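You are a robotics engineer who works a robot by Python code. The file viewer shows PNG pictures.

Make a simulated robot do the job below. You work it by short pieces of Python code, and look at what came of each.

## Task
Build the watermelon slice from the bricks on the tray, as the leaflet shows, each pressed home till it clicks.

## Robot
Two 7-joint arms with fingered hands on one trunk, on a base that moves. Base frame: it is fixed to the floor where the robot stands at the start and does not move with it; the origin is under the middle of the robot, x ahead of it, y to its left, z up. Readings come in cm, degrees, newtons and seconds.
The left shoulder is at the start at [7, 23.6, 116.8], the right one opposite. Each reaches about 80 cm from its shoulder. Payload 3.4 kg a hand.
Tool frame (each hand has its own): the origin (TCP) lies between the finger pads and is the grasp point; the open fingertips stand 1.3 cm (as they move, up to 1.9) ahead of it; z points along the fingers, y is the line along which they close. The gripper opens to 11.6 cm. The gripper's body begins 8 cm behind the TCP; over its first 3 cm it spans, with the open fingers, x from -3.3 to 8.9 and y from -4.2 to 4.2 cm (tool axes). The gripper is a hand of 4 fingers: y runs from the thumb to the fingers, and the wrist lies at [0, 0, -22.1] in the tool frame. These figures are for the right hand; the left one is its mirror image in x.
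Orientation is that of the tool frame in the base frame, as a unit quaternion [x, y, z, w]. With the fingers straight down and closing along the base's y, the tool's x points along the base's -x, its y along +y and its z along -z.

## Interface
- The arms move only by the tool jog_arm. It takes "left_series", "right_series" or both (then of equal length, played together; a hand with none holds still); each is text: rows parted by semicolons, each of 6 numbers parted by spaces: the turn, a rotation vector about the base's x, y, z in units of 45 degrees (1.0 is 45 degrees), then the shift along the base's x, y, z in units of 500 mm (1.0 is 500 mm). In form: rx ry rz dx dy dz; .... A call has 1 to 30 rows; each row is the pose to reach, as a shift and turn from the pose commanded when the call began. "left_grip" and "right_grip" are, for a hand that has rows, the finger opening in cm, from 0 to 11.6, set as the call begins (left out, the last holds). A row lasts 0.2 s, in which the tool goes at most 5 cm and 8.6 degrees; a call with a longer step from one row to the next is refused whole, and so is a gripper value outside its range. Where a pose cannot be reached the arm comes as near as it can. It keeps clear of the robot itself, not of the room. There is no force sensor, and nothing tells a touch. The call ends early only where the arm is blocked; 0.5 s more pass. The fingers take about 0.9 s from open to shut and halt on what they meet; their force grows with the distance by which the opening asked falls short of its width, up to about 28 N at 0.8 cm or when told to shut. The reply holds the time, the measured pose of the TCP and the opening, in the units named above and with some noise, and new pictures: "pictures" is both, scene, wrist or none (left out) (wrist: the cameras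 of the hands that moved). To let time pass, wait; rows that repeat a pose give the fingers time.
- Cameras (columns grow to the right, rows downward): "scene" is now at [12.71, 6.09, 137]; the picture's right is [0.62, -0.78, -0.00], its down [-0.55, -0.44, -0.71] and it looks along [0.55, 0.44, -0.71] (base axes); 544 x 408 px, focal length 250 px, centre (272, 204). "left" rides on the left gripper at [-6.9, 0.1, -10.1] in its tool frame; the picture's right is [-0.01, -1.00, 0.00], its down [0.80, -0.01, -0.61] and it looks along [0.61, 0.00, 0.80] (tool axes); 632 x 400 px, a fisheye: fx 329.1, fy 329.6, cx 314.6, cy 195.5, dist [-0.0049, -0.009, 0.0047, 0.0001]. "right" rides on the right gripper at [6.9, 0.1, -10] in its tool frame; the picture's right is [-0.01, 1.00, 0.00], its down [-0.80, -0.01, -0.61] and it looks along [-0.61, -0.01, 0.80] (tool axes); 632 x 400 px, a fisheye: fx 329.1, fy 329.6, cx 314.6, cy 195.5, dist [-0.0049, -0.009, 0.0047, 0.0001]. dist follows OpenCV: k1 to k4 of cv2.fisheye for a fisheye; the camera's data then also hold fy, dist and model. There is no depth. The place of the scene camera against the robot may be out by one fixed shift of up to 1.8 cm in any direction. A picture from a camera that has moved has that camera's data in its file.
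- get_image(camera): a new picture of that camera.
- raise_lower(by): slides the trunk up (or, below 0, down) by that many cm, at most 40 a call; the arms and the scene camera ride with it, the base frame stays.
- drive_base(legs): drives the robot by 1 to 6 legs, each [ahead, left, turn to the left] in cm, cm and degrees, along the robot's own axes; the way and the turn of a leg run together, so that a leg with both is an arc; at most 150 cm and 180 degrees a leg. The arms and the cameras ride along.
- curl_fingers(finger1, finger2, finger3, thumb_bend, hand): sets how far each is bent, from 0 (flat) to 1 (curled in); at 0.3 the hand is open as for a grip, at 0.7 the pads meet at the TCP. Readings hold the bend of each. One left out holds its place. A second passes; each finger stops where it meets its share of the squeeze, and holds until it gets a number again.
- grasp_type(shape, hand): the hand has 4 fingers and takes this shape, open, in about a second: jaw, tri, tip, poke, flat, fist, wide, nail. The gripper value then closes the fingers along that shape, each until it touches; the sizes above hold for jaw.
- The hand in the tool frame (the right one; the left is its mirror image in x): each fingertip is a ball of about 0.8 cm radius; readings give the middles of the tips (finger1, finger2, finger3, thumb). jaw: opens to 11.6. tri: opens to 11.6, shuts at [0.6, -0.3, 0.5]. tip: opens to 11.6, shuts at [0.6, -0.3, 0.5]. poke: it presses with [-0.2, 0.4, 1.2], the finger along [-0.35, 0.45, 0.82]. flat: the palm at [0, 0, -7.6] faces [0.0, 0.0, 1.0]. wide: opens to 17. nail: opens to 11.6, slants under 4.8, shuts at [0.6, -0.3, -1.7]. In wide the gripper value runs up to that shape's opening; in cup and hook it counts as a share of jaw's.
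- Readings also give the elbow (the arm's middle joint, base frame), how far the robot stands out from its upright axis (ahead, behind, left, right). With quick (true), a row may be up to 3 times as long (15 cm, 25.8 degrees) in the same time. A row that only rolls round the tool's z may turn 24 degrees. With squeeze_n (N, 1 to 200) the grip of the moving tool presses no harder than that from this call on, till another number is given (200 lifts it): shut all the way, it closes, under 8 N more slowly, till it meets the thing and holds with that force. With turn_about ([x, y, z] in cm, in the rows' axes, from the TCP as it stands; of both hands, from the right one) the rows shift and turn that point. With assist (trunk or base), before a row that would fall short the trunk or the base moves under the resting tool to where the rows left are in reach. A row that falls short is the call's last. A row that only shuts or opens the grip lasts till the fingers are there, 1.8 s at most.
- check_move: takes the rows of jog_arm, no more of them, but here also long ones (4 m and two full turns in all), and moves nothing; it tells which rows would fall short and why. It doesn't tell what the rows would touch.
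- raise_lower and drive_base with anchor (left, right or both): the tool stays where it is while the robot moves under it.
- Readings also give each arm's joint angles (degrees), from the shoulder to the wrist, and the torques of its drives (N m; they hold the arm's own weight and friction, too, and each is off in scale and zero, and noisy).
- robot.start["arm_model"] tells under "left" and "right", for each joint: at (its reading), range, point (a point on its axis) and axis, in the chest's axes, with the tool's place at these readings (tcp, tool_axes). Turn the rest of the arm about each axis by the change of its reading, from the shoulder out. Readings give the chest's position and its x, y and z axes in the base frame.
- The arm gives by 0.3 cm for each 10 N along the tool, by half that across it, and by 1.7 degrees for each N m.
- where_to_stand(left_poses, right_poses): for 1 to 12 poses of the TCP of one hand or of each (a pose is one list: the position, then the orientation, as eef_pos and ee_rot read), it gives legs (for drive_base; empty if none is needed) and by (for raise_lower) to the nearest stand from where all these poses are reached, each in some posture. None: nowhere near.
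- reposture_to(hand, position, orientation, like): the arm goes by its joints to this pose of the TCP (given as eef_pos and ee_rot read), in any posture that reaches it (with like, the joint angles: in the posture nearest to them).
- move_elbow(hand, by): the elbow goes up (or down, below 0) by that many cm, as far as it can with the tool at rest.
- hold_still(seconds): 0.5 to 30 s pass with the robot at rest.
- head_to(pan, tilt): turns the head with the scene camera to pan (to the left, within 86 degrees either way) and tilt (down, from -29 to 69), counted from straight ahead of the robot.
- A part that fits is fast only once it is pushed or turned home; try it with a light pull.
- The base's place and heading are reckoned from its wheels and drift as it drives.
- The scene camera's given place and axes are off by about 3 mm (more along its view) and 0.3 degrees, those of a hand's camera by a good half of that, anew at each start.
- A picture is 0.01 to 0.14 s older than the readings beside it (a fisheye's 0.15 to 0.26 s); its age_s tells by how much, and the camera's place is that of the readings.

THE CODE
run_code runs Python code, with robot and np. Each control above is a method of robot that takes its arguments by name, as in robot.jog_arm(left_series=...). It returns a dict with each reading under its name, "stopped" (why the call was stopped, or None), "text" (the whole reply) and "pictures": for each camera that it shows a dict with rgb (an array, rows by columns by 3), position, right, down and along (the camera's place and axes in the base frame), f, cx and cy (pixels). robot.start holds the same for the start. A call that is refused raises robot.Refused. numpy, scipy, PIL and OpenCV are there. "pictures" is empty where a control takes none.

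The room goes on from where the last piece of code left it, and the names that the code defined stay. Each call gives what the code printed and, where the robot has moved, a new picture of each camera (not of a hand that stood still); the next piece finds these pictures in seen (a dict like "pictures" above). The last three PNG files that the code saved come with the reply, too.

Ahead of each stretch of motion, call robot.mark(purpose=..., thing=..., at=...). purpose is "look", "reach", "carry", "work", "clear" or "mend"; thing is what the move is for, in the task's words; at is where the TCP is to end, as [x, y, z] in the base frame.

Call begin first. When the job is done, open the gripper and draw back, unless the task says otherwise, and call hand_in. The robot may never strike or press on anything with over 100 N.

Request:
begin()

```text
The code runs in /workdir/runs/start0.
time_s: 0.0
left_eef_pos: [37.09, 43.37, 113.16]
left_ee_rot: [0.0, 1.0, -0.001, -0.001]
left_gripper_width: 11.59
left_shape: jaw
left_bend: [0.3, 0.3, 0.3, 0.3]
left_fingertips: [[-1.88, 6.61, 0.62], [1.9, 6.63, 0.49], [1.94, -6.57, 0.47], [-1.92, -6.55, 0.48]]
left_joint angles: [10.8, 112.3, 7.7, 103.8, -63.6, 102.1, -73.9]
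left_joint torques: [6.24, 9.23, 5.48, -2.85, 0.05, -0.13, 0.14]
left_elbow: [7.83, 48.68, 127.86]
right_eef_pos: [47.21, 3.79, 104.04]
right_ee_rot: [0.001, 1.0, -0.001, 0.0]
right_gripper_width: 11.58
right_shape: jaw
right_bend: [0.3, 0.3, 0.3, 0.3]
right_fingertips: [[1.92, 6.64, 0.53], [-1.94, 6.6, 0.47], [-1.91, -6.6, 0.5], [1.87, -6.66, 0.51]]
right_joint angles: [81.4, 0.1, -60.6, 74.8, 72.4, -115.3, -21.6]
right_joint torques: [12.62, -1.07, 4.98, 1.72, 0.0, 0.13, -0.02]
right_elbow: [34.28, -21.03, 114.15]
trunk travel left (down, up): [-67.5, 26.5]
robot x, y, heading: [0.4, -0.11, -0.3]
stands out: [51.9, 26.3, 55.9, 29.8]
chest position: [0.32, 0.17, 116.87]
chest axes: [[1.0, 0.0, -0.0024], [0.0, 1.0, -0.0017], [0.0024, 0.0017, 1.0]]
head pan, tilt: [38.4, 44.8]
at 0 s; pictures: scene, right, left
```

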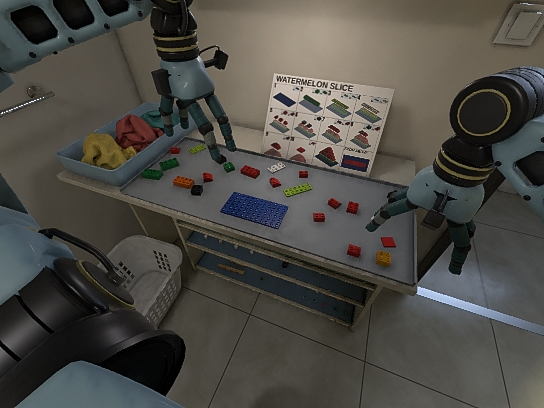

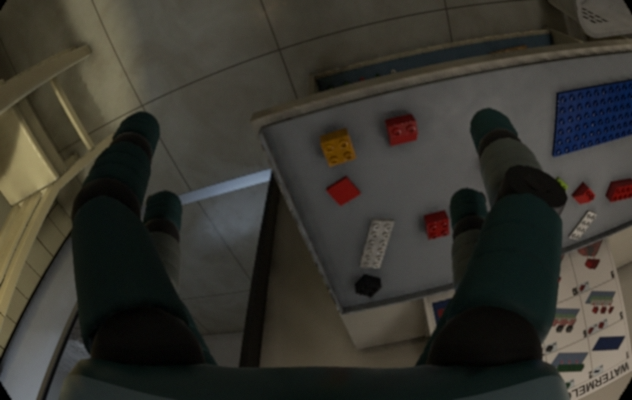

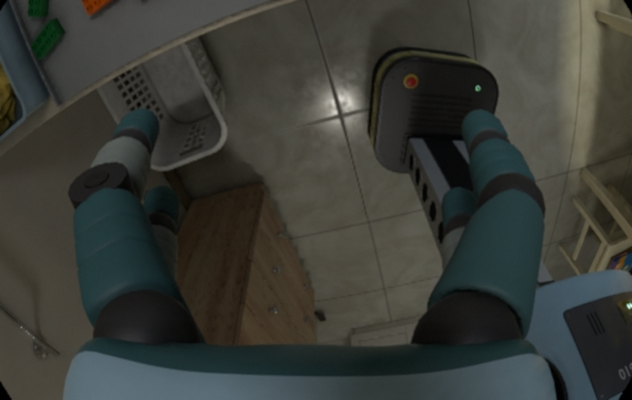

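```python
from PIL import Image
import cv2, json
print(robot.start.keys())
for k,v in robot.start['pictures'].items():
    print(k, {a:(b if a!='rgb' else b.shape) for a,b in v.items()})
print(robot.start['arm_model'])
def up(img, box=None, s=4, name='a.png'):
    if box is not None:
        x0,y0,x1,y1=box; img=img[y0:y1,x0:x1]
    im=cv2.resize(img,None,fx=s,fy=s,interpolation=cv2.INTER_CUBIC)
    Image.fromarray(im).save(name)
sc=robot.start['pictures']['scene']['rgb']
up(sc,(250,60,410,190),8,'a.png')
up(sc,(110,120,430,300),4,'b.png')
print([m for m in dir(robot) if not m.startswith('_')])
```

```text
dict_keys(['stopped', 'text', 'time_s', 'left_eef_pos', 'left_ee_rot', 'left_gripper_width', 'left_shape', 'left_bend', 'left_fingertips', 'left_joint angles', 'left_joint torques', 'left_elbow', 'right_eef_pos', 'right_ee_rot', 'right_gripper_width', 'right_shape', 'right_bend', 'right_fingertips', 'right_joint angles', 'right_joint torques', 'right_elbow', 'trunk travel left (down, up)', 'robot x, y, heading', 'stands out', 'chest position', 'chest axes', 'head pan, tilt', 'pictures', 'arm_model'])
scene {'position': array([ 12.71,   6.09, 137.  ]), 'right': array([ 6.215e-01, -7.834e-01, -1.000e-04]), 'down': array([-0.554 , -0.4393, -0.7072]), 'along': array([ 0.5539,  0.4396, -0.707 ]), 'f': 250.3, 'cx': 272.0, 'cy': 204.0, 'age_s': 0.05, 'rgb': (408, 544, 3)}
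right {'position': array([ 40.58,   4.  , 114.16]), 'right': array([ 0.0091,  1.    , -0.0024]), 'down': array([ 0.7941, -0.0057,  0.6077]), 'along': array([ 0.6077, -0.0075, -0.7942]), 'f': 329.1, 'cx': 314.6, 'cy': 195.5, 'fy': 329.6, 'dist': array([-0.0049, -0.009 ,  0.0047,  0.0001]), 'model': 'fisheye', 'age_s': 0.179, 'rgb': (400, 632, 3)}
left {'position': array([ 43.93,  43.25, 123.29]), 'right': array([ 0.0082, -1.    ,  0.0021]), 'down': array([-0.7938, -0.0052,  0.6081]), 'along': array([-0.6081, -0.0066, -0.7938]), 'f': 329.1, 'cx': 314.6, 'cy': 195.5, 'fy': 329.6, 'dist': array([-0.0049, -0.009 ,  0.0047,  0.0001]), 'model': 'fisheye', 'age_s': 0.24, 'rgb': (400, 632, 3)}
{'left': {'at': [10.82, 112.28, 7.75, 103.83, -63.62, 102.1, -73.92], 'range': [[-66.0, 170.0], [-23.0, 147.0], [-147.0, 147.0], [2.0, 144.0], [-164.0, 164.0], [-115.0, 115.0], [-172.0, 172.0]], 'point': [[6.72, 16.72, 0.05], [6.72, 23.41, 0.07], [6.13, 30.99, 3.13], [7.47, 48.55, 11.18], [17.03, 48.45, 14.5], [36.41, 42.86, 18.88], [36.43, 42.87, 13.38]], 'axis': [[0.0, -1.0, -0.0017], [0.9818, -0.0003, 0.1901], [0.0721, -0.9247, -0.3739], [0.3067, 0.3772, -0.8739], [-0.9388, 0.2712, -0.2124], [0.2768, 0.9609, 0.0034], [-0.0038, -0.0025, 1.0]], 'slides': [False, False, False, False, False, False, False], 'tcp': [36.49, 42.91, -3.26], 'tool_axes': [[-1.0, -0.0001, -0.0038], [-0.0001, 1.0, 0.0025], [0.0038, 0.0025, -1.0]]}, 'right': {'at': [81.38, 0.07, -60.63, 74.79, 72.38, -115.32, -21.58], 'range': [[-66.0, 170.0], [-23.0, 147.0], [-147.0, 147.0], [2.0, 144.0], [-164.0, 164.0], [-115.0, 115.0], [-172.0, 172.0]], 'point': [[6.72, -17.12, 0.0], [6.72, -23.81, -0.02], [14.83, -23.82, -1.23], [33.98, -21.34, -2.66], [39.87, -13.84, 0.75], [46.68, 3.49, 9.64], [46.71, 3.5, 4.14]], 'axis': [[0.0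, -1.0, -0.0017], [-0.1475, 0.0017, -0.9891], [0.9891, -0.001, -0.1475], [0.1279, -0.492, 0.8612], [0.3303, 0.8399, 0.4307], [0.93, -0.3675, 0.0034], [0.0044, 0.0019, -1.0]], 'slides': [False, False, False, False, False, False, False], 'tcp': [46.78, 3.53, -12.5], 'tool_axes': [[-1.0, -0.0004, -0.0044], [-0.0004, 1.0, 0.0019], [0.0044, 0.0019, -1.0]]}}
['Refused', 'start']
at 0 s; pictures: a.png, b.png
```

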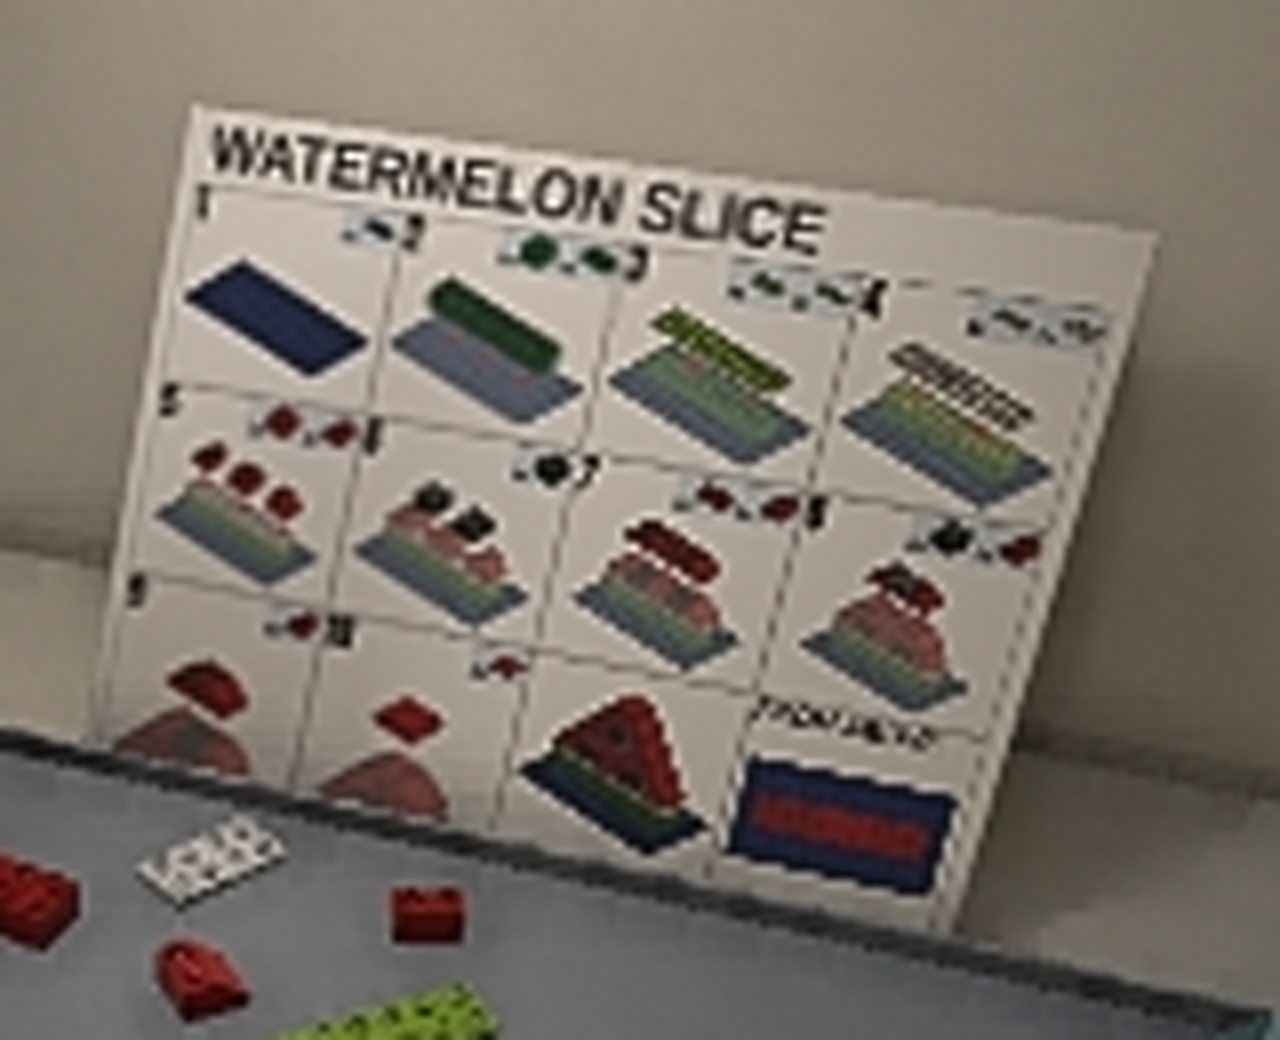

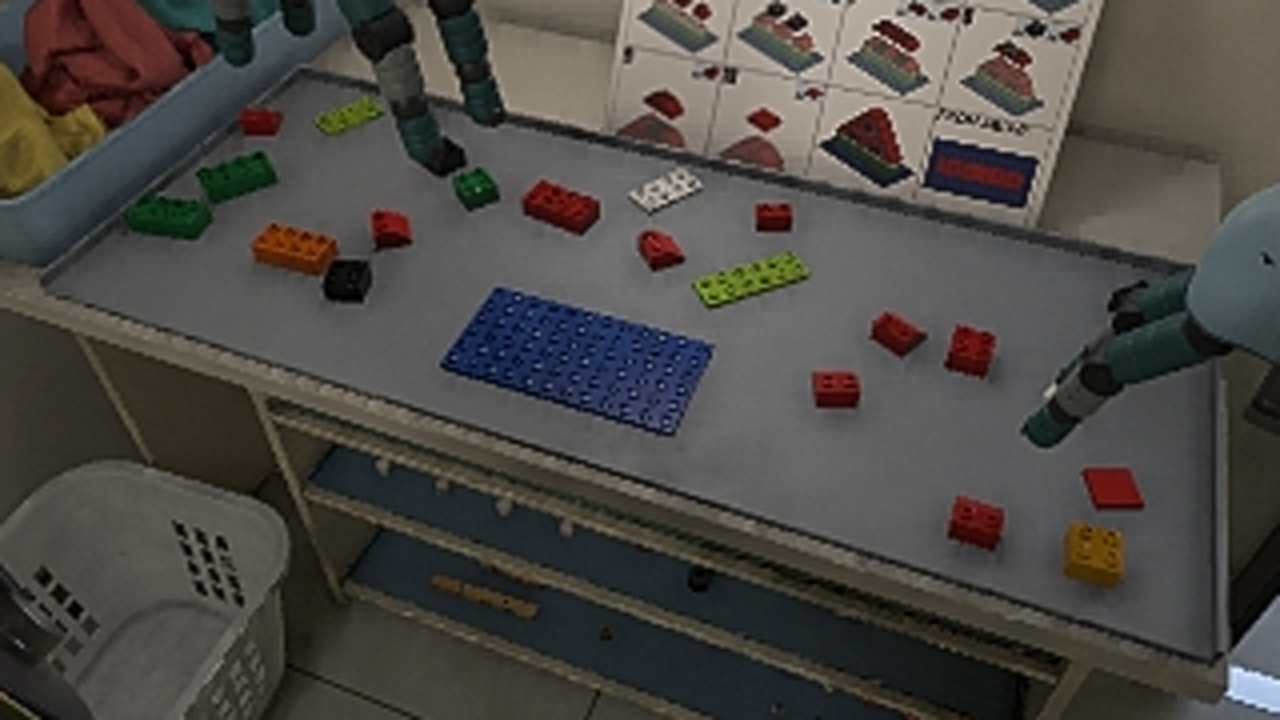

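```python
from scipy.spatial.transform import Rotation as Rot
from scipy.optimize import least_squares
def ray(c,u,v):
    u=np.asarray(u,float); v=np.asarray(v,float)
    x=(u-c['cx'])/c['f']; y=(v-c['cy'])/c.get('fy',c['f'])
    if c.get('model')=='fisheye':
        td=np.hypot(x,y); k=c['dist']; t=td.copy()
        for _ in range(8):
            t=td/(1+k[0]*t**2+k[1]*t**4+k[2]*t**6+k[3]*t**8)
        s=np.sin(t)/np.maximum(td,1e-9)
        d=np.stack([x*s,y*s,np.cos(t)],-1)
    else:
        d=np.stack([x,y,np.ones_like(x)],-1); d=d/np.linalg.norm(d,axis=-1,keepdims=True)
    return d@np.stack([c['right'],c['down'],c['along']])
def proj(c,P):
    P=np.asarray(P,float)
    d=(P-c['position'])@np.stack([c['right'],c['down'],c['along']]).T
    if c.get('model')=='fisheye':
        r=np.hypot(d[...,0],d[...,1]); t=np.arctan2(r,d[...,2]); k=c['dist']
        td=t*(1+k[0]*t**2+k[1]*t**4+k[2]*t**6+k[3]*t**8)
        s=td/np.maximum(r,1e-9)
        return np.stack([c['cx']+c['f']*d[...,0]*s,c['cy']+c['fy']*d[...,1]*s],-1)
    return np.stack([c['cx']+c['f']*d[...,0]/d[...,2],c['cy']+c['f']*d[...,1]/d[...,2]],-1)
def onz(c,u,v,z):
    d=ray(c,u,v); t=(z-c['position'][2])/d[...,2]
    return c['position']+d*t[...,None]
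def tri(obs):
    A=np.zeros((3,3));b=np.zeros(3)
    for c,u,v in obs:
        d=ray(c,u,v); M=np.eye(3)-np.outer(d,d); A+=M; b+=M@c['position']
    P=np.linalg.solve(A,b)
    return P,[np.round(proj(c,P)-[u,v],1) for c,u,v in obs]
S0=robot.start['pictures']
np.set_printoptions(precision=2,suppress=True,linewidth=150)
up(S0['right']['rgb'],(240,40,632,400),3,'a.png')
up(S0['left']['rgb'],(0,0,250,160),4,'b.png')
print(tri([(S0['scene'],384,257),(S0['right'],338,146)]))
print(tri([(S0['scene'],388.5,242),(S0['right'],343.5,191)]))
print(tri([(S0['scene'],354,249),(S0['right'],402,128)]))
print(tri([(S0['scene'],278.5,228.5),(S0['right'],556,93)]))
print(tri([(S0['scene'],288,206),(S0['right'],553,155)]))
print(tri([(S0['scene'],152,173),(S0['left'],48,38)]))
```

```text
(array([57.12,  6.03, 83.91]), [array([-0.6, -0.7]), array([-1.8, -0.9])])
(array([63.99,  6.91, 82.33]), [array([-0.6, -1.3]), array([-2.3, -1.9])])
(array([55.19, 12.89, 83.3 ]), [array([-0.2, -0.6]), array([-1., -1.])])
(array([49.55, 32.97, 81.95]), [array([-0. , -0.9]), array([-1.1, -1.8])])
(array([58.22, 35.88, 82.18]), [array([ 0.1, -0.5]), array([-0.4, -1.1])])
(array([41.98, 84.39, 81.18]), [array([0.1, 0.1]), array([-0.2,  0.3])])
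at 0 s; pictures: a.png, b.png
```

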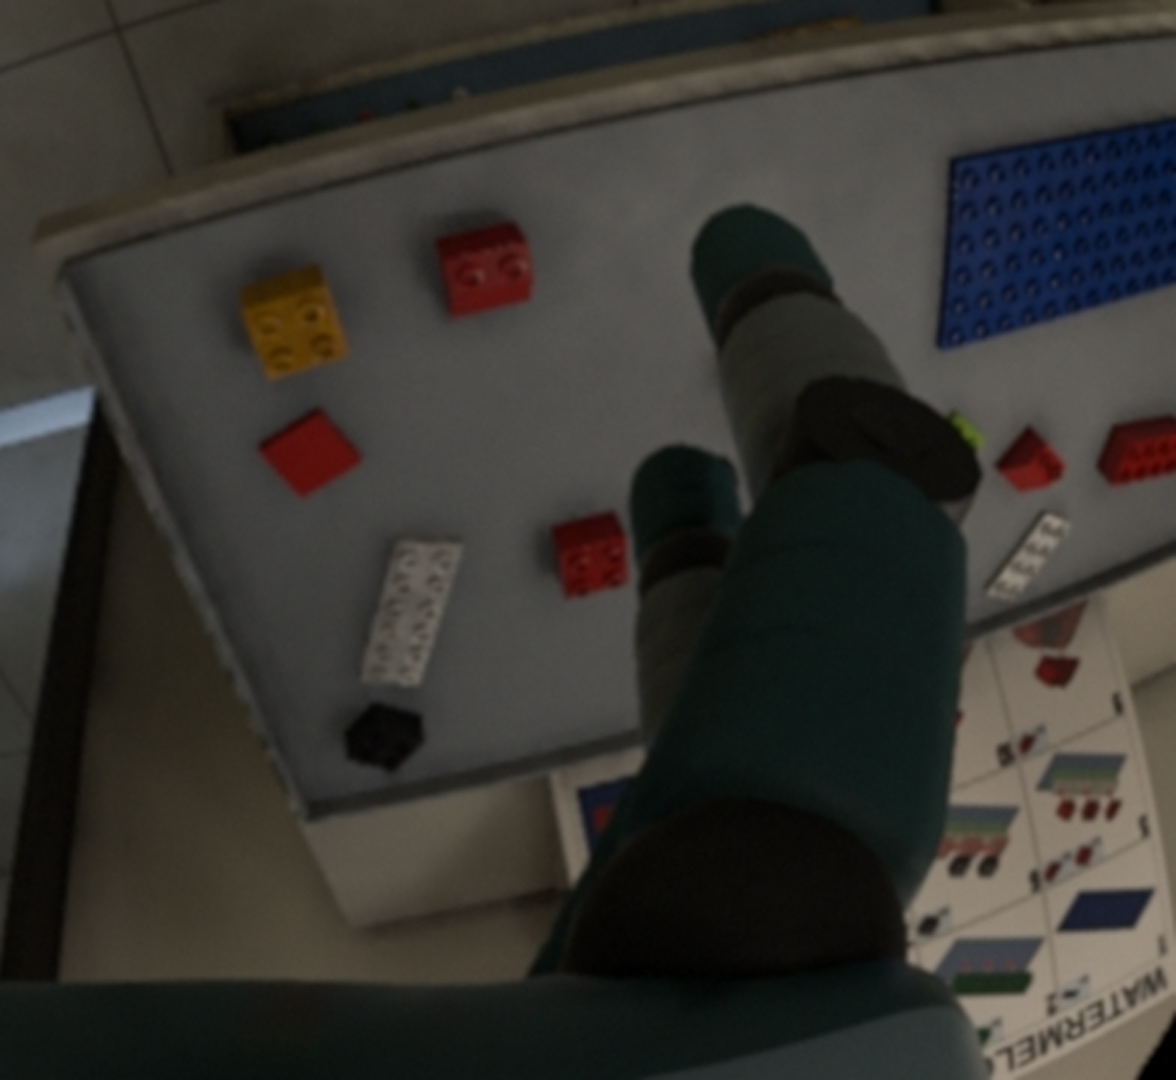

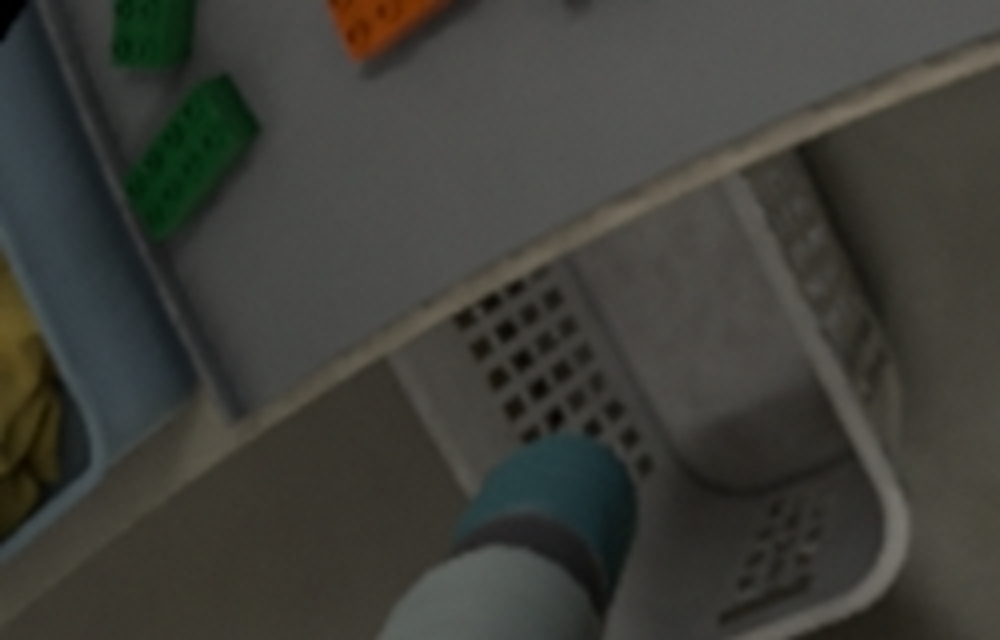

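```python
def ortho(c,z,xr,yr,res=0.1,grid=5,name=None,frame=None):
    # picture: up = +x, left = +y
    xs=np.arange(xr[1],xr[0],-res); ys=np.arange(yr[1],yr[0],-res)
    X,Y=np.meshgrid(xs,ys,indexing='ij')
    P=np.stack([X,Y,np.full_like(X,z)],-1)
    if frame is not None: P=frame(P)
    uv=proj(c,P).astype(np.float32)
    im=cv2.remap(c['rgb'],uv[...,0],uv[...,1],cv2.INTER_CUBIC)
    im=np.ascontiguousarray(im)
    if grid:
        for x in np.arange(np.ceil(xr[0]/grid)*grid,xr[1],grid):
            r=int(round((xr[1]-x)/res)); cv2.line(im,(0,r),(8,r),(255,255,0),1); cv2.putText(im,f'{x:g}',(10,r+4),0,0.4,(255,255,0),1)
            for y in np.arange(np.ceil(yr[0]/grid)*grid,yr[1],grid):
                q=int(round((yr[1]-y)/res)); cv2.circle(im,(q,r),1,(255,255,0),-1)
        for y in np.arange(np.ceil(yr[0]/grid)*grid,yr[1],grid):
            q=int(round((yr[1]-y)/res)); cv2.line(im,(q,0),(q,8),(255,255,0),1); cv2.putText(im,f'{y:g}',(q-8,20),0,0.4,(255,255,0),1)
    if name: Image.fromarray(im).save(name)
    return im
ortho(S0['scene'],82,(20,100),(-10,110),0.1,name='a.png');
print(robot.start['text'])
```

```text
time_s: 0.0
left_eef_pos: [37.09, 43.37, 113.16]
left_ee_rot: [0.0, 1.0, -0.001, -0.001]
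left_gripper_width: 11.59
left_shape: jaw
left_bend: [0.3, 0.3, 0.3, 0.3]
left_fingertips: [[-1.88, 6.61, 0.62], [1.9, 6.63, 0.49], [1.94, -6.57, 0.47], [-1.92, -6.55, 0.48]]
left_joint angles: [10.8, 112.3, 7.7, 103.8, -63.6, 102.1, -73.9]
left_joint torques: [6.24, 9.23, 5.48, -2.85, 0.05, -0.13, 0.14]
left_elbow: [7.83, 48.68, 127.86]
right_eef_pos: [47.21, 3.79, 104.04]
right_ee_rot: [0.001, 1.0, -0.001, 0.0]
right_gripper_width: 11.58
right_shape: jaw
right_bend: [0.3, 0.3, 0.3, 0.3]
right_fingertips: [[1.92, 6.64, 0.53], [-1.94, 6.6, 0.47], [-1.91, -6.6, 0.5], [1.87, -6.66, 0.51]]
right_joint angles: [81.4, 0.1, -60.6, 74.8, 72.4, -115.3, -21.6]
right_joint torques: [12.62, -1.07, 4.98, 1.72, 0.0, 0.13, -0.02]
right_elbow: [34.28, -21.03, 114.15]
trunk travel left (down, up): [-67.5, 26.5]
robot x, y, heading: [0.4, -0.11, -0.3]
stands out: [51.9, 26.3, 55.9, 29.8]
chest position: [0.32, 0.17, 116.87]
chest axes: [[1.0, 0.0, -0.0024], [0.0, 1.0, -0.0017], [0.0024, 0.0017, 1.0]]
head pan, tilt: [38.4, 44.8]
at 0 s; pictures: a.png
```

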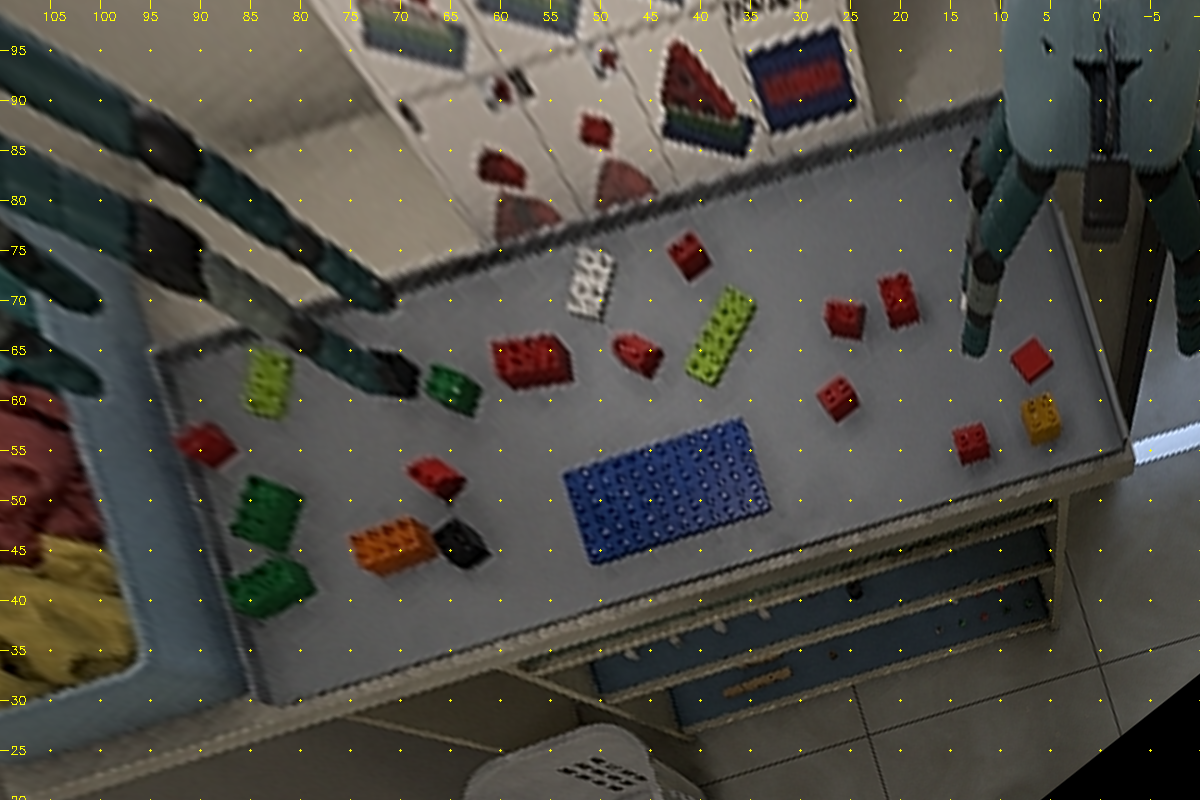

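```python
L=S0['left']
for nm,(u,v) in dict(frontA=(372,80),frontB=(368,130),cornerR=(385,172),side1=(400,50),side2=(470,55),rear=(497,95),button=(411,81),led=(478,88)).items():
    print(nm,[onz(L,u,v,z)[:2] for z in (0,10,20,30)])
print('basket',tri([(S0['scene'],181,254),(L,226,138)]), tri([(S0['scene'],131,236),(L,100,88)]))
print([onz(S0['scene'],u,v,0) for u,v in [(195,270),(352,331),(160,327)]])
th=np.radians(16.5); U=np.array([np.cos(th),np.sin(th)]); V=np.array([-np.sin(th),np.cos(th)]); O=np.array([51,43.5])
def tf(p): d=np.asarray(p)[:2]-O; return np.array([d@U,d@V])
for u,v in [(195,270),(352,331),(160,327)]: print(tf(onz(S0['scene'],u,v,0)))
for z in (25,30,35,40,45): print(z,[tf(onz(S0['scene'],u,v,z)) for u,v in [(181,254),(131,236),(160,296),(140,310)]], [tf(onz(L,u,v,z)) for u,v in [(226,138),(160,168),(185,42)]])
up(L['rgb'],(60,0,632,300),2.5,'a.png')
up(S0['scene']['rgb'],(60,170,440,408),3.5,'b.png')
```

```text
frontA [array([ 6.04, 20.4 ]), array([ 9.11, 22.25]), array([12.18, 24.1 ]), array([15.26, 25.96])]
frontB [array([-15.95,  20.19]), array([-11.09,  22.06]), array([-6.23, 23.93]), array([-1.38, 25.8 ])]
cornerR [array([-36.85,  10.29]), array([-30.3 ,  12.96]), array([-23.75,  15.63]), array([-17.2 ,  18.31])]
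side1 [array([18.98, 10.46]), array([21.  , 13.12]), array([23.03, 15.78]), array([25.05, 18.44])]
side2 [array([ 20.39, -19.2 ]), array([ 22.3 , -14.13]), array([24.21, -9.07]), array([26.12, -4.  ])]
rear [array([  4.66, -36.2 ]), array([  7.84, -29.76]), array([ 11.03, -23.31]), array([ 14.21, -16.87])]
button [array([6.65, 4.59]), array([9.67, 7.72]), array([12.7 , 10.86]), array([15.72, 14.  ])]
led [array([  6.65, -25.86]), array([  9.67, -20.25]), array([ 12.7 , -14.65]), array([15.72, -9.04])]
basket (array([25.45, 51.97, 82.01]), [array([-15.1,  -5.8]), array([ 23.6, -18.6])]) (array([25.76, 93.24, 55.29]), [array([-4.7, -2.3]), array([ 6. , -5.4])])
[array([45.93, 92.69,  0.  ]), array([73.31,  1.76,  0.  ]), array([13.17, 80.7 ,  0.  ])]
[ 9.11 48.6 ]
[  9.53 -46.36]
[-25.7   46.41]
25 [array([ 4.05, 47.46]), array([ 3.47, 80.78]), array([-18.64,  42.45]), array([-27.17,  46.41])] [array([-47.06,  44.67]), array([-50.22,  75.38]), array([-11.36,  44.19])]
30 [array([ 1.75, 44.23]), array([ 1.2 , 76.06]), array([-19.92,  39.44]), array([-28.07,  43.22])] [array([-45.02,  42.49]), array([-48.02,  71.63]), array([-11.14,  42.03])]
35 [array([-0.54, 40.99]), array([-1.06, 71.33]), array([-21.2 ,  36.43]), array([-28.97,  40.04])] [array([-42.97,  40.3 ]), array([-45.81,  67.89]), array([-10.91,  39.87])]
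40 [array([-2.84, 37.76]), array([-3.33, 66.61]), array([-22.48,  33.42]), array([-29.87,  36.85])] [array([-40.93,  38.12]), array([-43.6 ,  64.14]), array([-10.68,  37.72])]
45 [array([-5.13, 34.52]), array([-5.6 , 61.89]), array([-23.76,  30.41]), array([-30.77,  33.66])] [array([-38.88,  35.94]), array([-41.4,  60.4]), array([-10.45,  35.56])]
at 0 s; pictures: a.png, b.png
```

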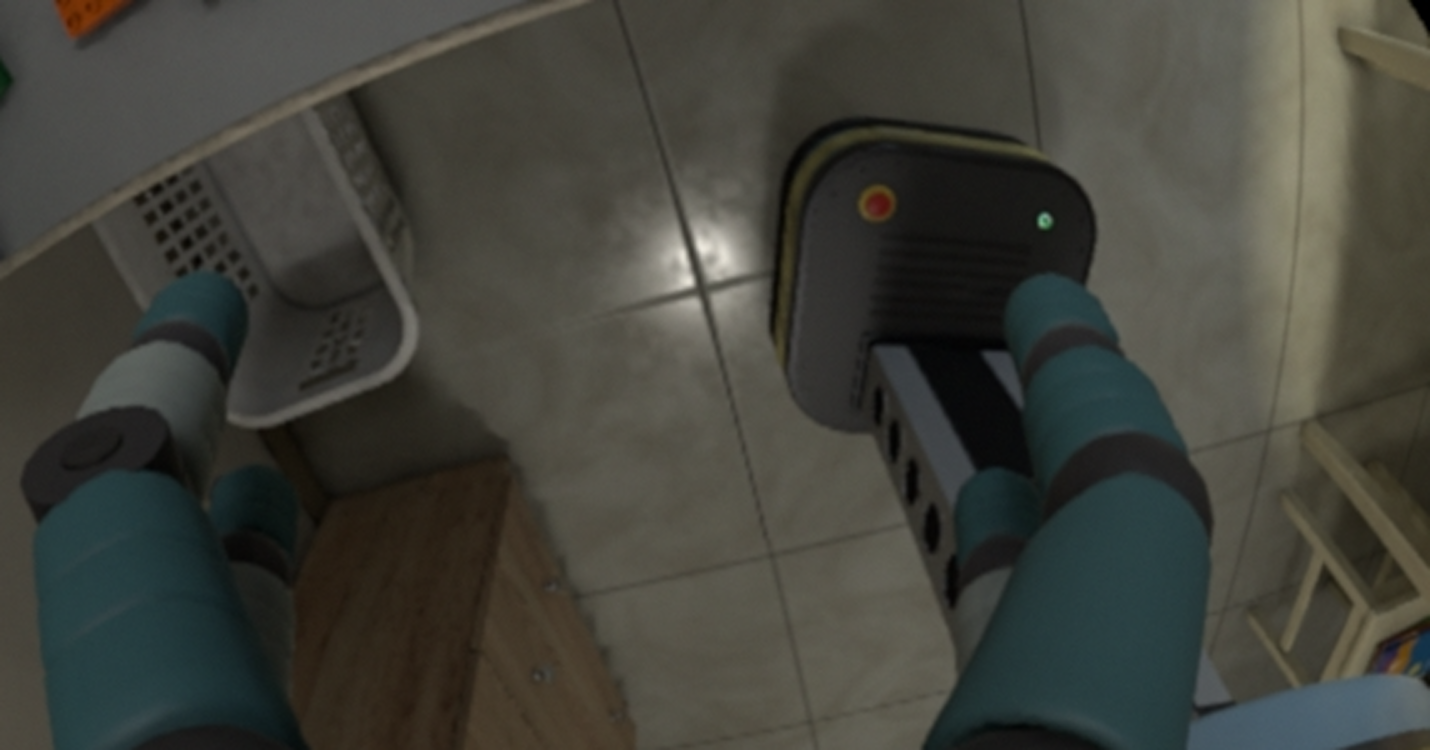

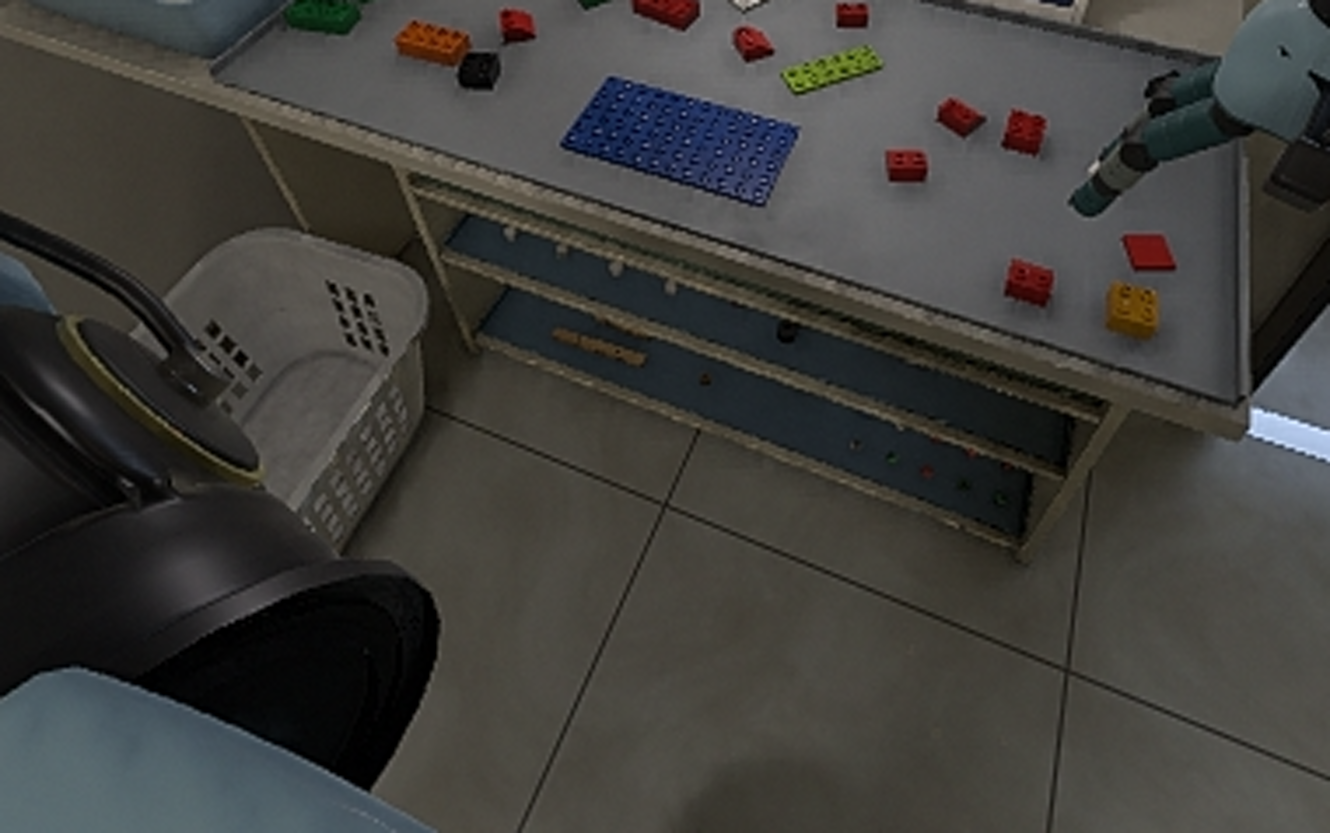

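```python
print(tri([(S0['scene'],352,331),(S0['right'],315,76)]))
print([tf(onz(L,u,v,0)) for u,v in [(262,183),(315,320)]])
AM=robot.start['arm_model']
def fk(hand,q):
    m=AM[hand]; T=np.eye(4); pts=[]; axs=[]
    for i in range(7):
        a=np.array(m['axis'][i]); a=a/np.linalg.norm(a); p=np.array(m['point'][i])
        pts.append(T[:3,:3]@p+T[:3,3]); axs.append(T[:3,:3]@a)
        R=Rot.from_rotvec(a*np.radians(q[i]-m['at'][i])).as_matrix()
        M=np.eye(4); M[:3,:3]=R; M[:3,3]=p-R@p; T=T@M
    return T[:3,:3]@np.array(m['tcp'])+T[:3,3], T[:3,:3]@np.array(m['tool_axes']).T, np.array(pts), np.array(axs)
Rdown=np.diag([-1.,1,-1])
def Rz(d): return Rot.from_euler('z',d,degrees=True).as_matrix()
def ik(hand,p,R,q0,w=0.002):
    rg=np.array(AM[hand]['range']); q0=np.clip(q0,rg[:,0]+3.1,rg[:,1]-3.1)
    def f(q):
        a,b,_,_=fk(hand,q)
        return np.r_[a-p,Rot.from_matrix(b@R.T).as_rotvec()*30,(q-q0)*w]
    s=least_squares(f,q0,bounds=(rg[:,0]+3,rg[:,1]-3),max_nfev=60)
    return s.x,np.linalg.norm(s.fun[:6])
pts=dict(g1=(40.5,82),g2=(48,82.5),g22=(60.5,64),bk1=(45,63),bk2=(62,69),bk3=(82,12),sl1=(55,88.5),l4=(62,83),sl2=(52,66),r24=(63,56),w4=(72,51),sl3=(64,46),sl4=(74,41),l6=(66,38),sl5=(67,25),r22=(69,20),sl6=(59.5,26),sl7=(55,13),tile=(64,7),w6=(73,11))
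for k,p in pts.items(): print(k,tf(p),end='; ')
print()
for su in (-40,-36,-33):
  for cz in (117,125):
    out=[]
    for hand,(u,v,z),yaw in [('right',(21,-39,83),0),('right',(21,-9,83),0),('left',(22,35,82),180),('left',(22,1,82),180),('right',(0,0,83),90),('right',(0,0,98),90),('right',(0,7,90),90),('left',(0,0,83),-90),('left',(0,0,98),-90),('left',(0,-7,90),-90)]:
        q,e=ik(hand,np.array([u-su,v,z-cz]),Rz(yaw)@Rdown,np.array(AM[hand]['at']))
        out.append((round(e,1),int(q[3]),int(q[5]),int(q[6])))
    print(su,cz,[tuple(map(float,o)) for o in out])
```

```text
(array([76.28,  2.54, -6.16]), [array([-1.5, -1.6]), array([-2.7, -0.6])])
[array([-83.95,  48.98]), array([-205.12,   58.18])]
g1 [ 0.87 39.9 ]; g2 [ 8.2  38.25]; g22 [14.93 16.96]; bk1 [-0.21 20.4 ]; bk2 [17.79 21.33]; bk3 [ 20.78 -39.01]; sl1 [16.62 42.01]; l4 [21.77 34.75]; sl2 [ 7.35 21.29]; r24 [15.06  8.58]; w4 [22.27  1.23]; sl3 [13.17 -1.3 ]; sl4 [21.34 -8.93]; l6 [12.82 -9.53]; sl5 [ 10.09 -22.28]; r22 [ 10.58 -27.64]; sl6 [  3.18 -19.19]; sl7 [ -4.83 -30.38]; tile [  2.1  -38.69]; w6 [ 11.86 -37.41]; 
-40 117 [(0.0, 24.0, -82.0, -94.0), (0.0, 26.0, -83.0, -63.0), (8.1, 75.0, 44.0, 101.0), (20.5, 102.0, 42.0, 145.0), (0.0, 96.0, -89.0, -101.0), (0.0, 101.0, -108.0, -98.0), (0.0, 87.0, -97.0, -98.0), (12.2, 124.0, 47.0, -99.0), (7.5, 119.0, 68.0, -101.0), (14.8, 124.0, 53.0, -98.0)]
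-40 125 [(1.5, 11.0, -70.0, -100.0), (1.4, 11.0, -71.0, -69.0), (12.7, 83.0, 32.0, 103.0), (24.3, 105.0, 34.0, 146.0), (0.0, 88.0, -79.0, -103.0), (0.0, 100.0, -98.0, -99.0), (0.0, 82.0, -88.0, -100.0), (16.3, 125.0, 37.0, -98.0), (9.4, 122.0, 56.0, -100.0), (17.7, 126.0, 44.0, -96.0)]
-36 117 [(0.0, 54.0, -85.0, -81.0), (0.0, 55.0, -88.0, -49.0), (5.3, 78.0, 44.0, 102.0), (18.5, 106.0, 43.0, 148.0), (0.0, 105.0, -90.0, -94.0), (0.0, 109.0, -110.0, -90.0), (0.0, 96.0, -98.0, -90.0), (11.4, 129.0, 47.0, -94.0), (6.7, 124.0, 69.0, -96.0), (14.1, 129.0, 54.0, -93.0)]
-36 125 [(0.0, 40.0, -75.0, -87.0), (0.0, 41.0, -77.0, -55.0), (10.1, 85.0, 31.0, 104.0), (22.4, 108.0, 34.0, 150.0), (0.0, 96.0, -79.0, -96.0), (0.0, 109.0, -99.0, -92.0), (0.0, 91.0, -88.0, -92.0), (15.7, 130.0, 37.0, -92.0), (8.7, 128.0, 57.0, -95.0), (17.1, 130.0, 44.0, -92.0)]
-33 117 [(0.0, 68.0, -85.0, -76.0), (0.0, 68.0, -90.0, -43.0), (3.3, 80.0, 44.0, 103.0), (17.1, 108.0, 43.0, 151.0), (0.0, 111.0, -90.0, -88.0), (0.0, 115.0, -111.0, -84.0), (0.0, 102.0, -99.0, -85.0), (11.1, 133.0, 47.0, -89.0), (6.3, 129.0, 69.0, -91.0), (13.8, 132.0, 54.0, -89.0)]
-33 125 [(0.0, 56.0, -75.0, -80.0), (0.0, 57.0, -80.0, -47.0), (8.3, 87.0, 31.0, 105.0), (21.1, 111.0, 35.0, 153.0), (0.0, 102.0, -79.0, -90.0), (0.0, 115.0, -99.0, -87.0), (0.0, 97.0, -89.0, -87.0), (15.3, 133.0, 37.0, -88.0), (8.3, 132.0, 57.0, -90.0), (16.8, 134.0, 44.0, -88.0)]
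at 0 s; pictures: none, as the robot has not moved
```

```python
su,cz=-36,117
rng=np.random.default_rng(0)
for hand,(u,v,z),yaw in [('left',(22,35,82),180),('left',(22,35,82),0),('left',(0,0,83),-90),('left',(0,0,83),90)]:
    p=np.array([u-su,v,z-cz]); R=Rz(yaw)@Rdown
    print(hand,u,v,yaw)
    q,e=ik(hand,p,R,np.array(AM[hand]['at'])); print('  from start',q,e)
    rg=np.array(AM[hand]['range'])
    for i in range(6):
        q,e=ik(hand,p,R,rng.uniform(rg[:,0],rg[:,1]))
        if e<0.3: print('  ',q,round(e,2),fk(hand,q)[2][3])
print(robot.where_to_stand(left_poses=[[62,83,83,0,1,0,0],[72,51,83,0,1,0,0],[51,43.5,83,0,1,0,0]],right_poses=[[82,12,83,0,1,0,0],[74,41,83,0,1,0,0],[51,43.5,83,0,1,0,0]]))
```

```text
left 22 35 180
  from start [-63.   144.    20.56  78.27 -48.24  44.67 102.36] 5.311159822957348
   [  98.65   30.77 -144.     53.32  -49.11   58.27   96.64] 0.01 [31.14 35.95  1.51]
   [  98.67   -4.07  144.     53.37 -135.21  -56.99 -120.78] 0.0 [34.14 23.15  1.97]
   [  84.91  -14.24  109.39   53.35  -98.6   -70.7  -128.48] 0.0 [33.7  19.31 -3.23]
   [  47.2    18.45   -8.44   53.37 -160.93  100.08   85.53] 0.0 [ 27.81  31.69 -15.5 ]
left 22 35 0
  from start [-63.   144.    20.57  78.26 -48.25  44.67 -77.63] 5.315100147229417
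   [  62.99   38.05  -62.86   53.34 -112.36   85.11  -78.77] 0.0 [27.92 38.27 -9.19]
   [  91.8    36.4  -125.12   53.32  -66.68   64.41  -78.97] 0.0 [30.16 37.75 -0.77]
   [  65.49  -13.85   68.4    53.29  117.93   87.53 -125.53] 0.0 [ 31.91  19.47 -10.2 ]
   [  80.73   40.09 -100.49   53.36  -85.71   72.68  -76.75] 0.01 [29.08 38.87 -4.03]
left 0 0 -90
  from start [-63.   144.    48.88 129.67 -88.89  47.46 -94.09] 11.433040133732957
   [  93.83   14.36 -115.04  106.06   86.96  -65.74   91.51] 0.01 [33.87 27.68  0.74]
   [  50.03   17.43  -72.94  106.06   53.94 -101.97   78.84] 0.0 [ 27.92  29.01 -16.52]
   [  35.74   11.28  -59.31  106.06   39.18 -112.     68.94] 0.0 [ 23.9   26.38 -21.19]
left 0 0 90
  from start [-63.   144.    48.87 129.67 -88.89  47.46  85.9 ] 11.428513843414612
   [ 124.94  -12.15 -144.    106.09  -48.65   30.59   75.45] 0.0 [29.63 15.98 13.31]
{'stopped': None, 'text': 'legs: [[30.0, 45.0, 0.0]]\nby: 0.0', 'legs': [[30.0, 45.0, 0.0]], 'by': 0.0, 'pictures': {}}
at 0 s; pictures: scene
```

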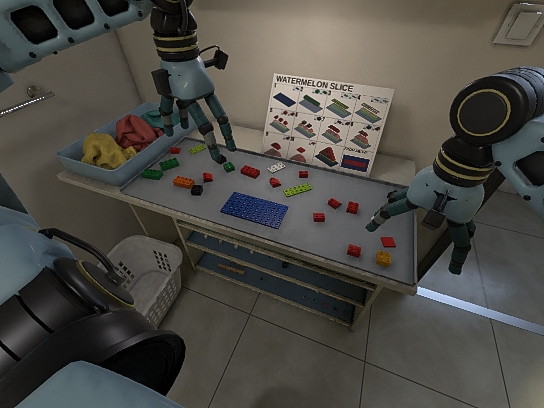

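```python
robot.mark(purpose="reach",thing="bricks on the tray",at=[60,50,104])
r=robot.drive_base(legs=[[20.8,30.8,17.1]])
print(r['text'])
r=robot.head_to(pan=0,tilt=50)
print(r['text'])
```

```text
time_s: 3.1
left_eef_pos: [38.9, 85.22, 113.31]
left_ee_rot: [-0.146, 0.989, -0.001, 0.0]
left_gripper_width: 11.59
left_shape: jaw
left_bend: [0.3, 0.3, 0.3, 0.3]
left_fingertips: [[-1.88, 6.61, 0.62], [1.9, 6.63, 0.49], [1.94, -6.57, 0.47], [-1.92, -6.55, 0.48]]
left_joint angles: [10.8, 112.3, 7.8, 103.8, -63.5, 102.2, -73.9]
left_joint torques: [5.71, 9.22, 5.38, -3.05, -0.04, -0.21, 0.11]
left_elbow: [9.26, 82.21, 127.87]
right_eef_pos: [60.04, 50.57, 104.18]
right_ee_rot: [-0.146, 0.989, -0.001, 0.0]
right_gripper_width: 11.58
right_shape: jaw
right_bend: [0.3, 0.3, 0.3, 0.3]
right_fingertips: [[1.92, 6.64, 0.53], [-1.94, 6.6, 0.47], [-1.91, -6.6, 0.5], [1.87, -6.66, 0.51]]
right_joint angles: [81.4, 0.0, -60.6, 74.7, 72.4, -115.4, -21.6]
right_joint torques: [12.78, -2.29, 4.56, 2.02, -0.05, 0.22, -0.04]
right_elbow: [54.99, 22.95, 114.49]
trunk travel left (down, up): [-67.5, 26.5]
robot x, y, heading: [16.11, 33.15, 16.8]
stands out: [51.9, 26.3, 55.8, 29.8]
chest position: [16.09, 33.42, 116.76]
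chest axes: [[0.9572, 0.2893, -0.0021], [-0.2893, 0.9572, -0.0012], [0.0016, 0.0017, 1.0]]
head pan, tilt: [38.4, 44.8]
time_s: 4.5
left_eef_pos: [38.99, 85.47, 113.33]
left_ee_rot: [-0.146, 0.989, -0.001, 0.0]
left_gripper_width: 11.59
left_shape: jaw
left_bend: [0.3, 0.3, 0.3, 0.3]
left_fingertips: [[-1.88, 6.61, 0.62], [1.9, 6.63, 0.49], [1.94, -6.57, 0.47], [-1.92, -6.55, 0.48]]
left_joint angles: [10.8, 112.3, 7.8, 103.8, -63.5, 102.1, -73.9]
left_joint torques: [6.1, 9.25, 5.47, -2.74, 0.05, -0.13, 0.14]
left_elbow: [9.26, 82.21, 127.87]
right_eef_pos: [60.18, 50.58, 104.15]
right_ee_rot: [-0.146, 0.989, -0.002, 0.0]
right_gripper_width: 11.58
right_shape: jaw
right_bend: [0.3, 0.3, 0.3, 0.3]
right_fingertips: [[1.92, 6.64, 0.53], [-1.94, 6.6, 0.47], [-1.91, -6.6, 0.5], [1.87, -6.66, 0.51]]
right_joint angles: [81.4, 0.0, -60.6, 74.6, 72.4, -115.4, -21.7]
right_joint torques: [13.22, -1.38, 4.96, 1.85, -0.07, 0.16, -0.01]
right_elbow: [54.98, 22.83, 114.55]
trunk travel left (down, up): [-67.5, 26.5]
robot x, y, heading: [16.12, 33.15, 16.8]
stands out: [51.9, 26.3, 55.9, 29.8]
chest position: [16.26, 33.47, 116.88]
chest axes: [[0.9572, 0.2893, -0.0025], [-0.2893, 0.9572, -0.0017], [0.0018, 0.0024, 1.0]]
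head pan, tilt: [0.0, 49.9]
at 5 s; pictures: scene, right, left
```

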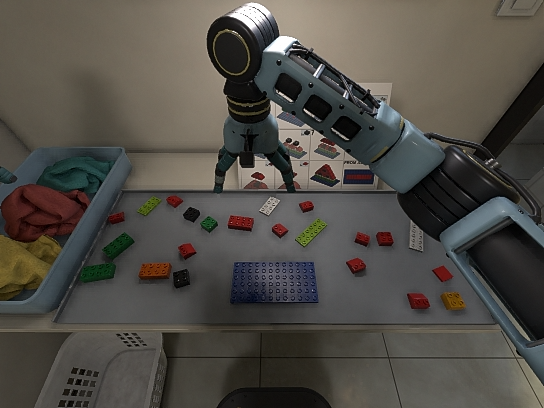

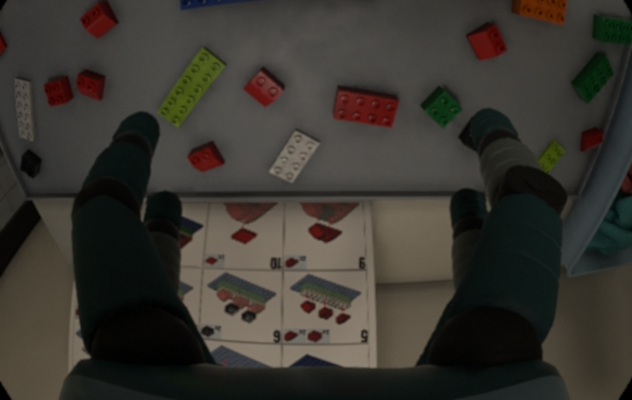

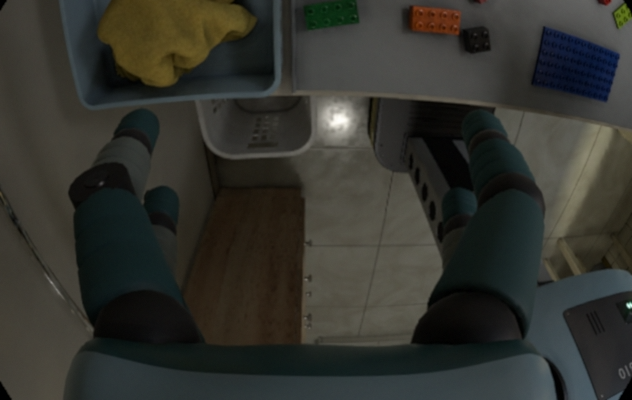

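```python
HD=16.8; W0=np.array([16.12,33.15,0]); RW=Rz(HD)
def toW(p): return (np.asarray(p,float)-W0)@RW
def toB(p): return np.asarray(p,float)@RW.T+W0
def camW(c):
    c=dict(c); c['position']=toW(c['position'])
    M=np.stack([c['right'],c['down'],c['along']])@RW
    u,_,vt=np.linalg.svd(M); M=u@vt
    c['right'],c['down'],c['along']=M
    return c
def snap(cam,n=4):
    ims=[];ps=[];Ms=[];rs=[]
    for i in range(n):
        r=robot.get_image(camera=cam); c=r['pictures'][cam]
        ims.append(c['rgb'].astype(np.float32)); ps.append(c['position']); Ms.append([c['right'],c['down'],c['along']]); rs.append(r)
    c=dict(c); c['f32']=np.mean(ims,0); c['rgb']=np.clip(c['f32']+.5,0,255).astype(np.uint8); c['position']=np.mean(ps,0)
    c['right'],c['down'],c['along']=np.mean(Ms,0); c['ps']=np.array(ps); c['rs']=[{k:v for k,v in r.items() if k!='pictures'} for r in rs]
    return camW(c)
A={k:snap(k,6) for k in ('scene','right','left')}
for k in A: print(k,A[k]['position'],A[k]['ps'].std(0))
print(A['right']['rs'][0])
def gam(im,g=0.7): return (255*(np.clip(im,0,255)/255.)**g).astype(np.uint8)
up(gam(A['scene']['f32']),(50,180,500,330),3.2,'a.png')
up(gam(A['right']['f32'])[::-1,::-1],None,2.2,'b.png')
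```

```text
scene [ 14.11   0.37 136.19] [0. 0. 0.]
right [ 40.38   4.03 114.16] [0. 0. 0.]
left [ 43.79  43.44 123.32] [0. 0. 0.]
{'stopped': None, 'text': 'taken', 'taken': ''}
at 5 s; pictures: a.png, b.png
```

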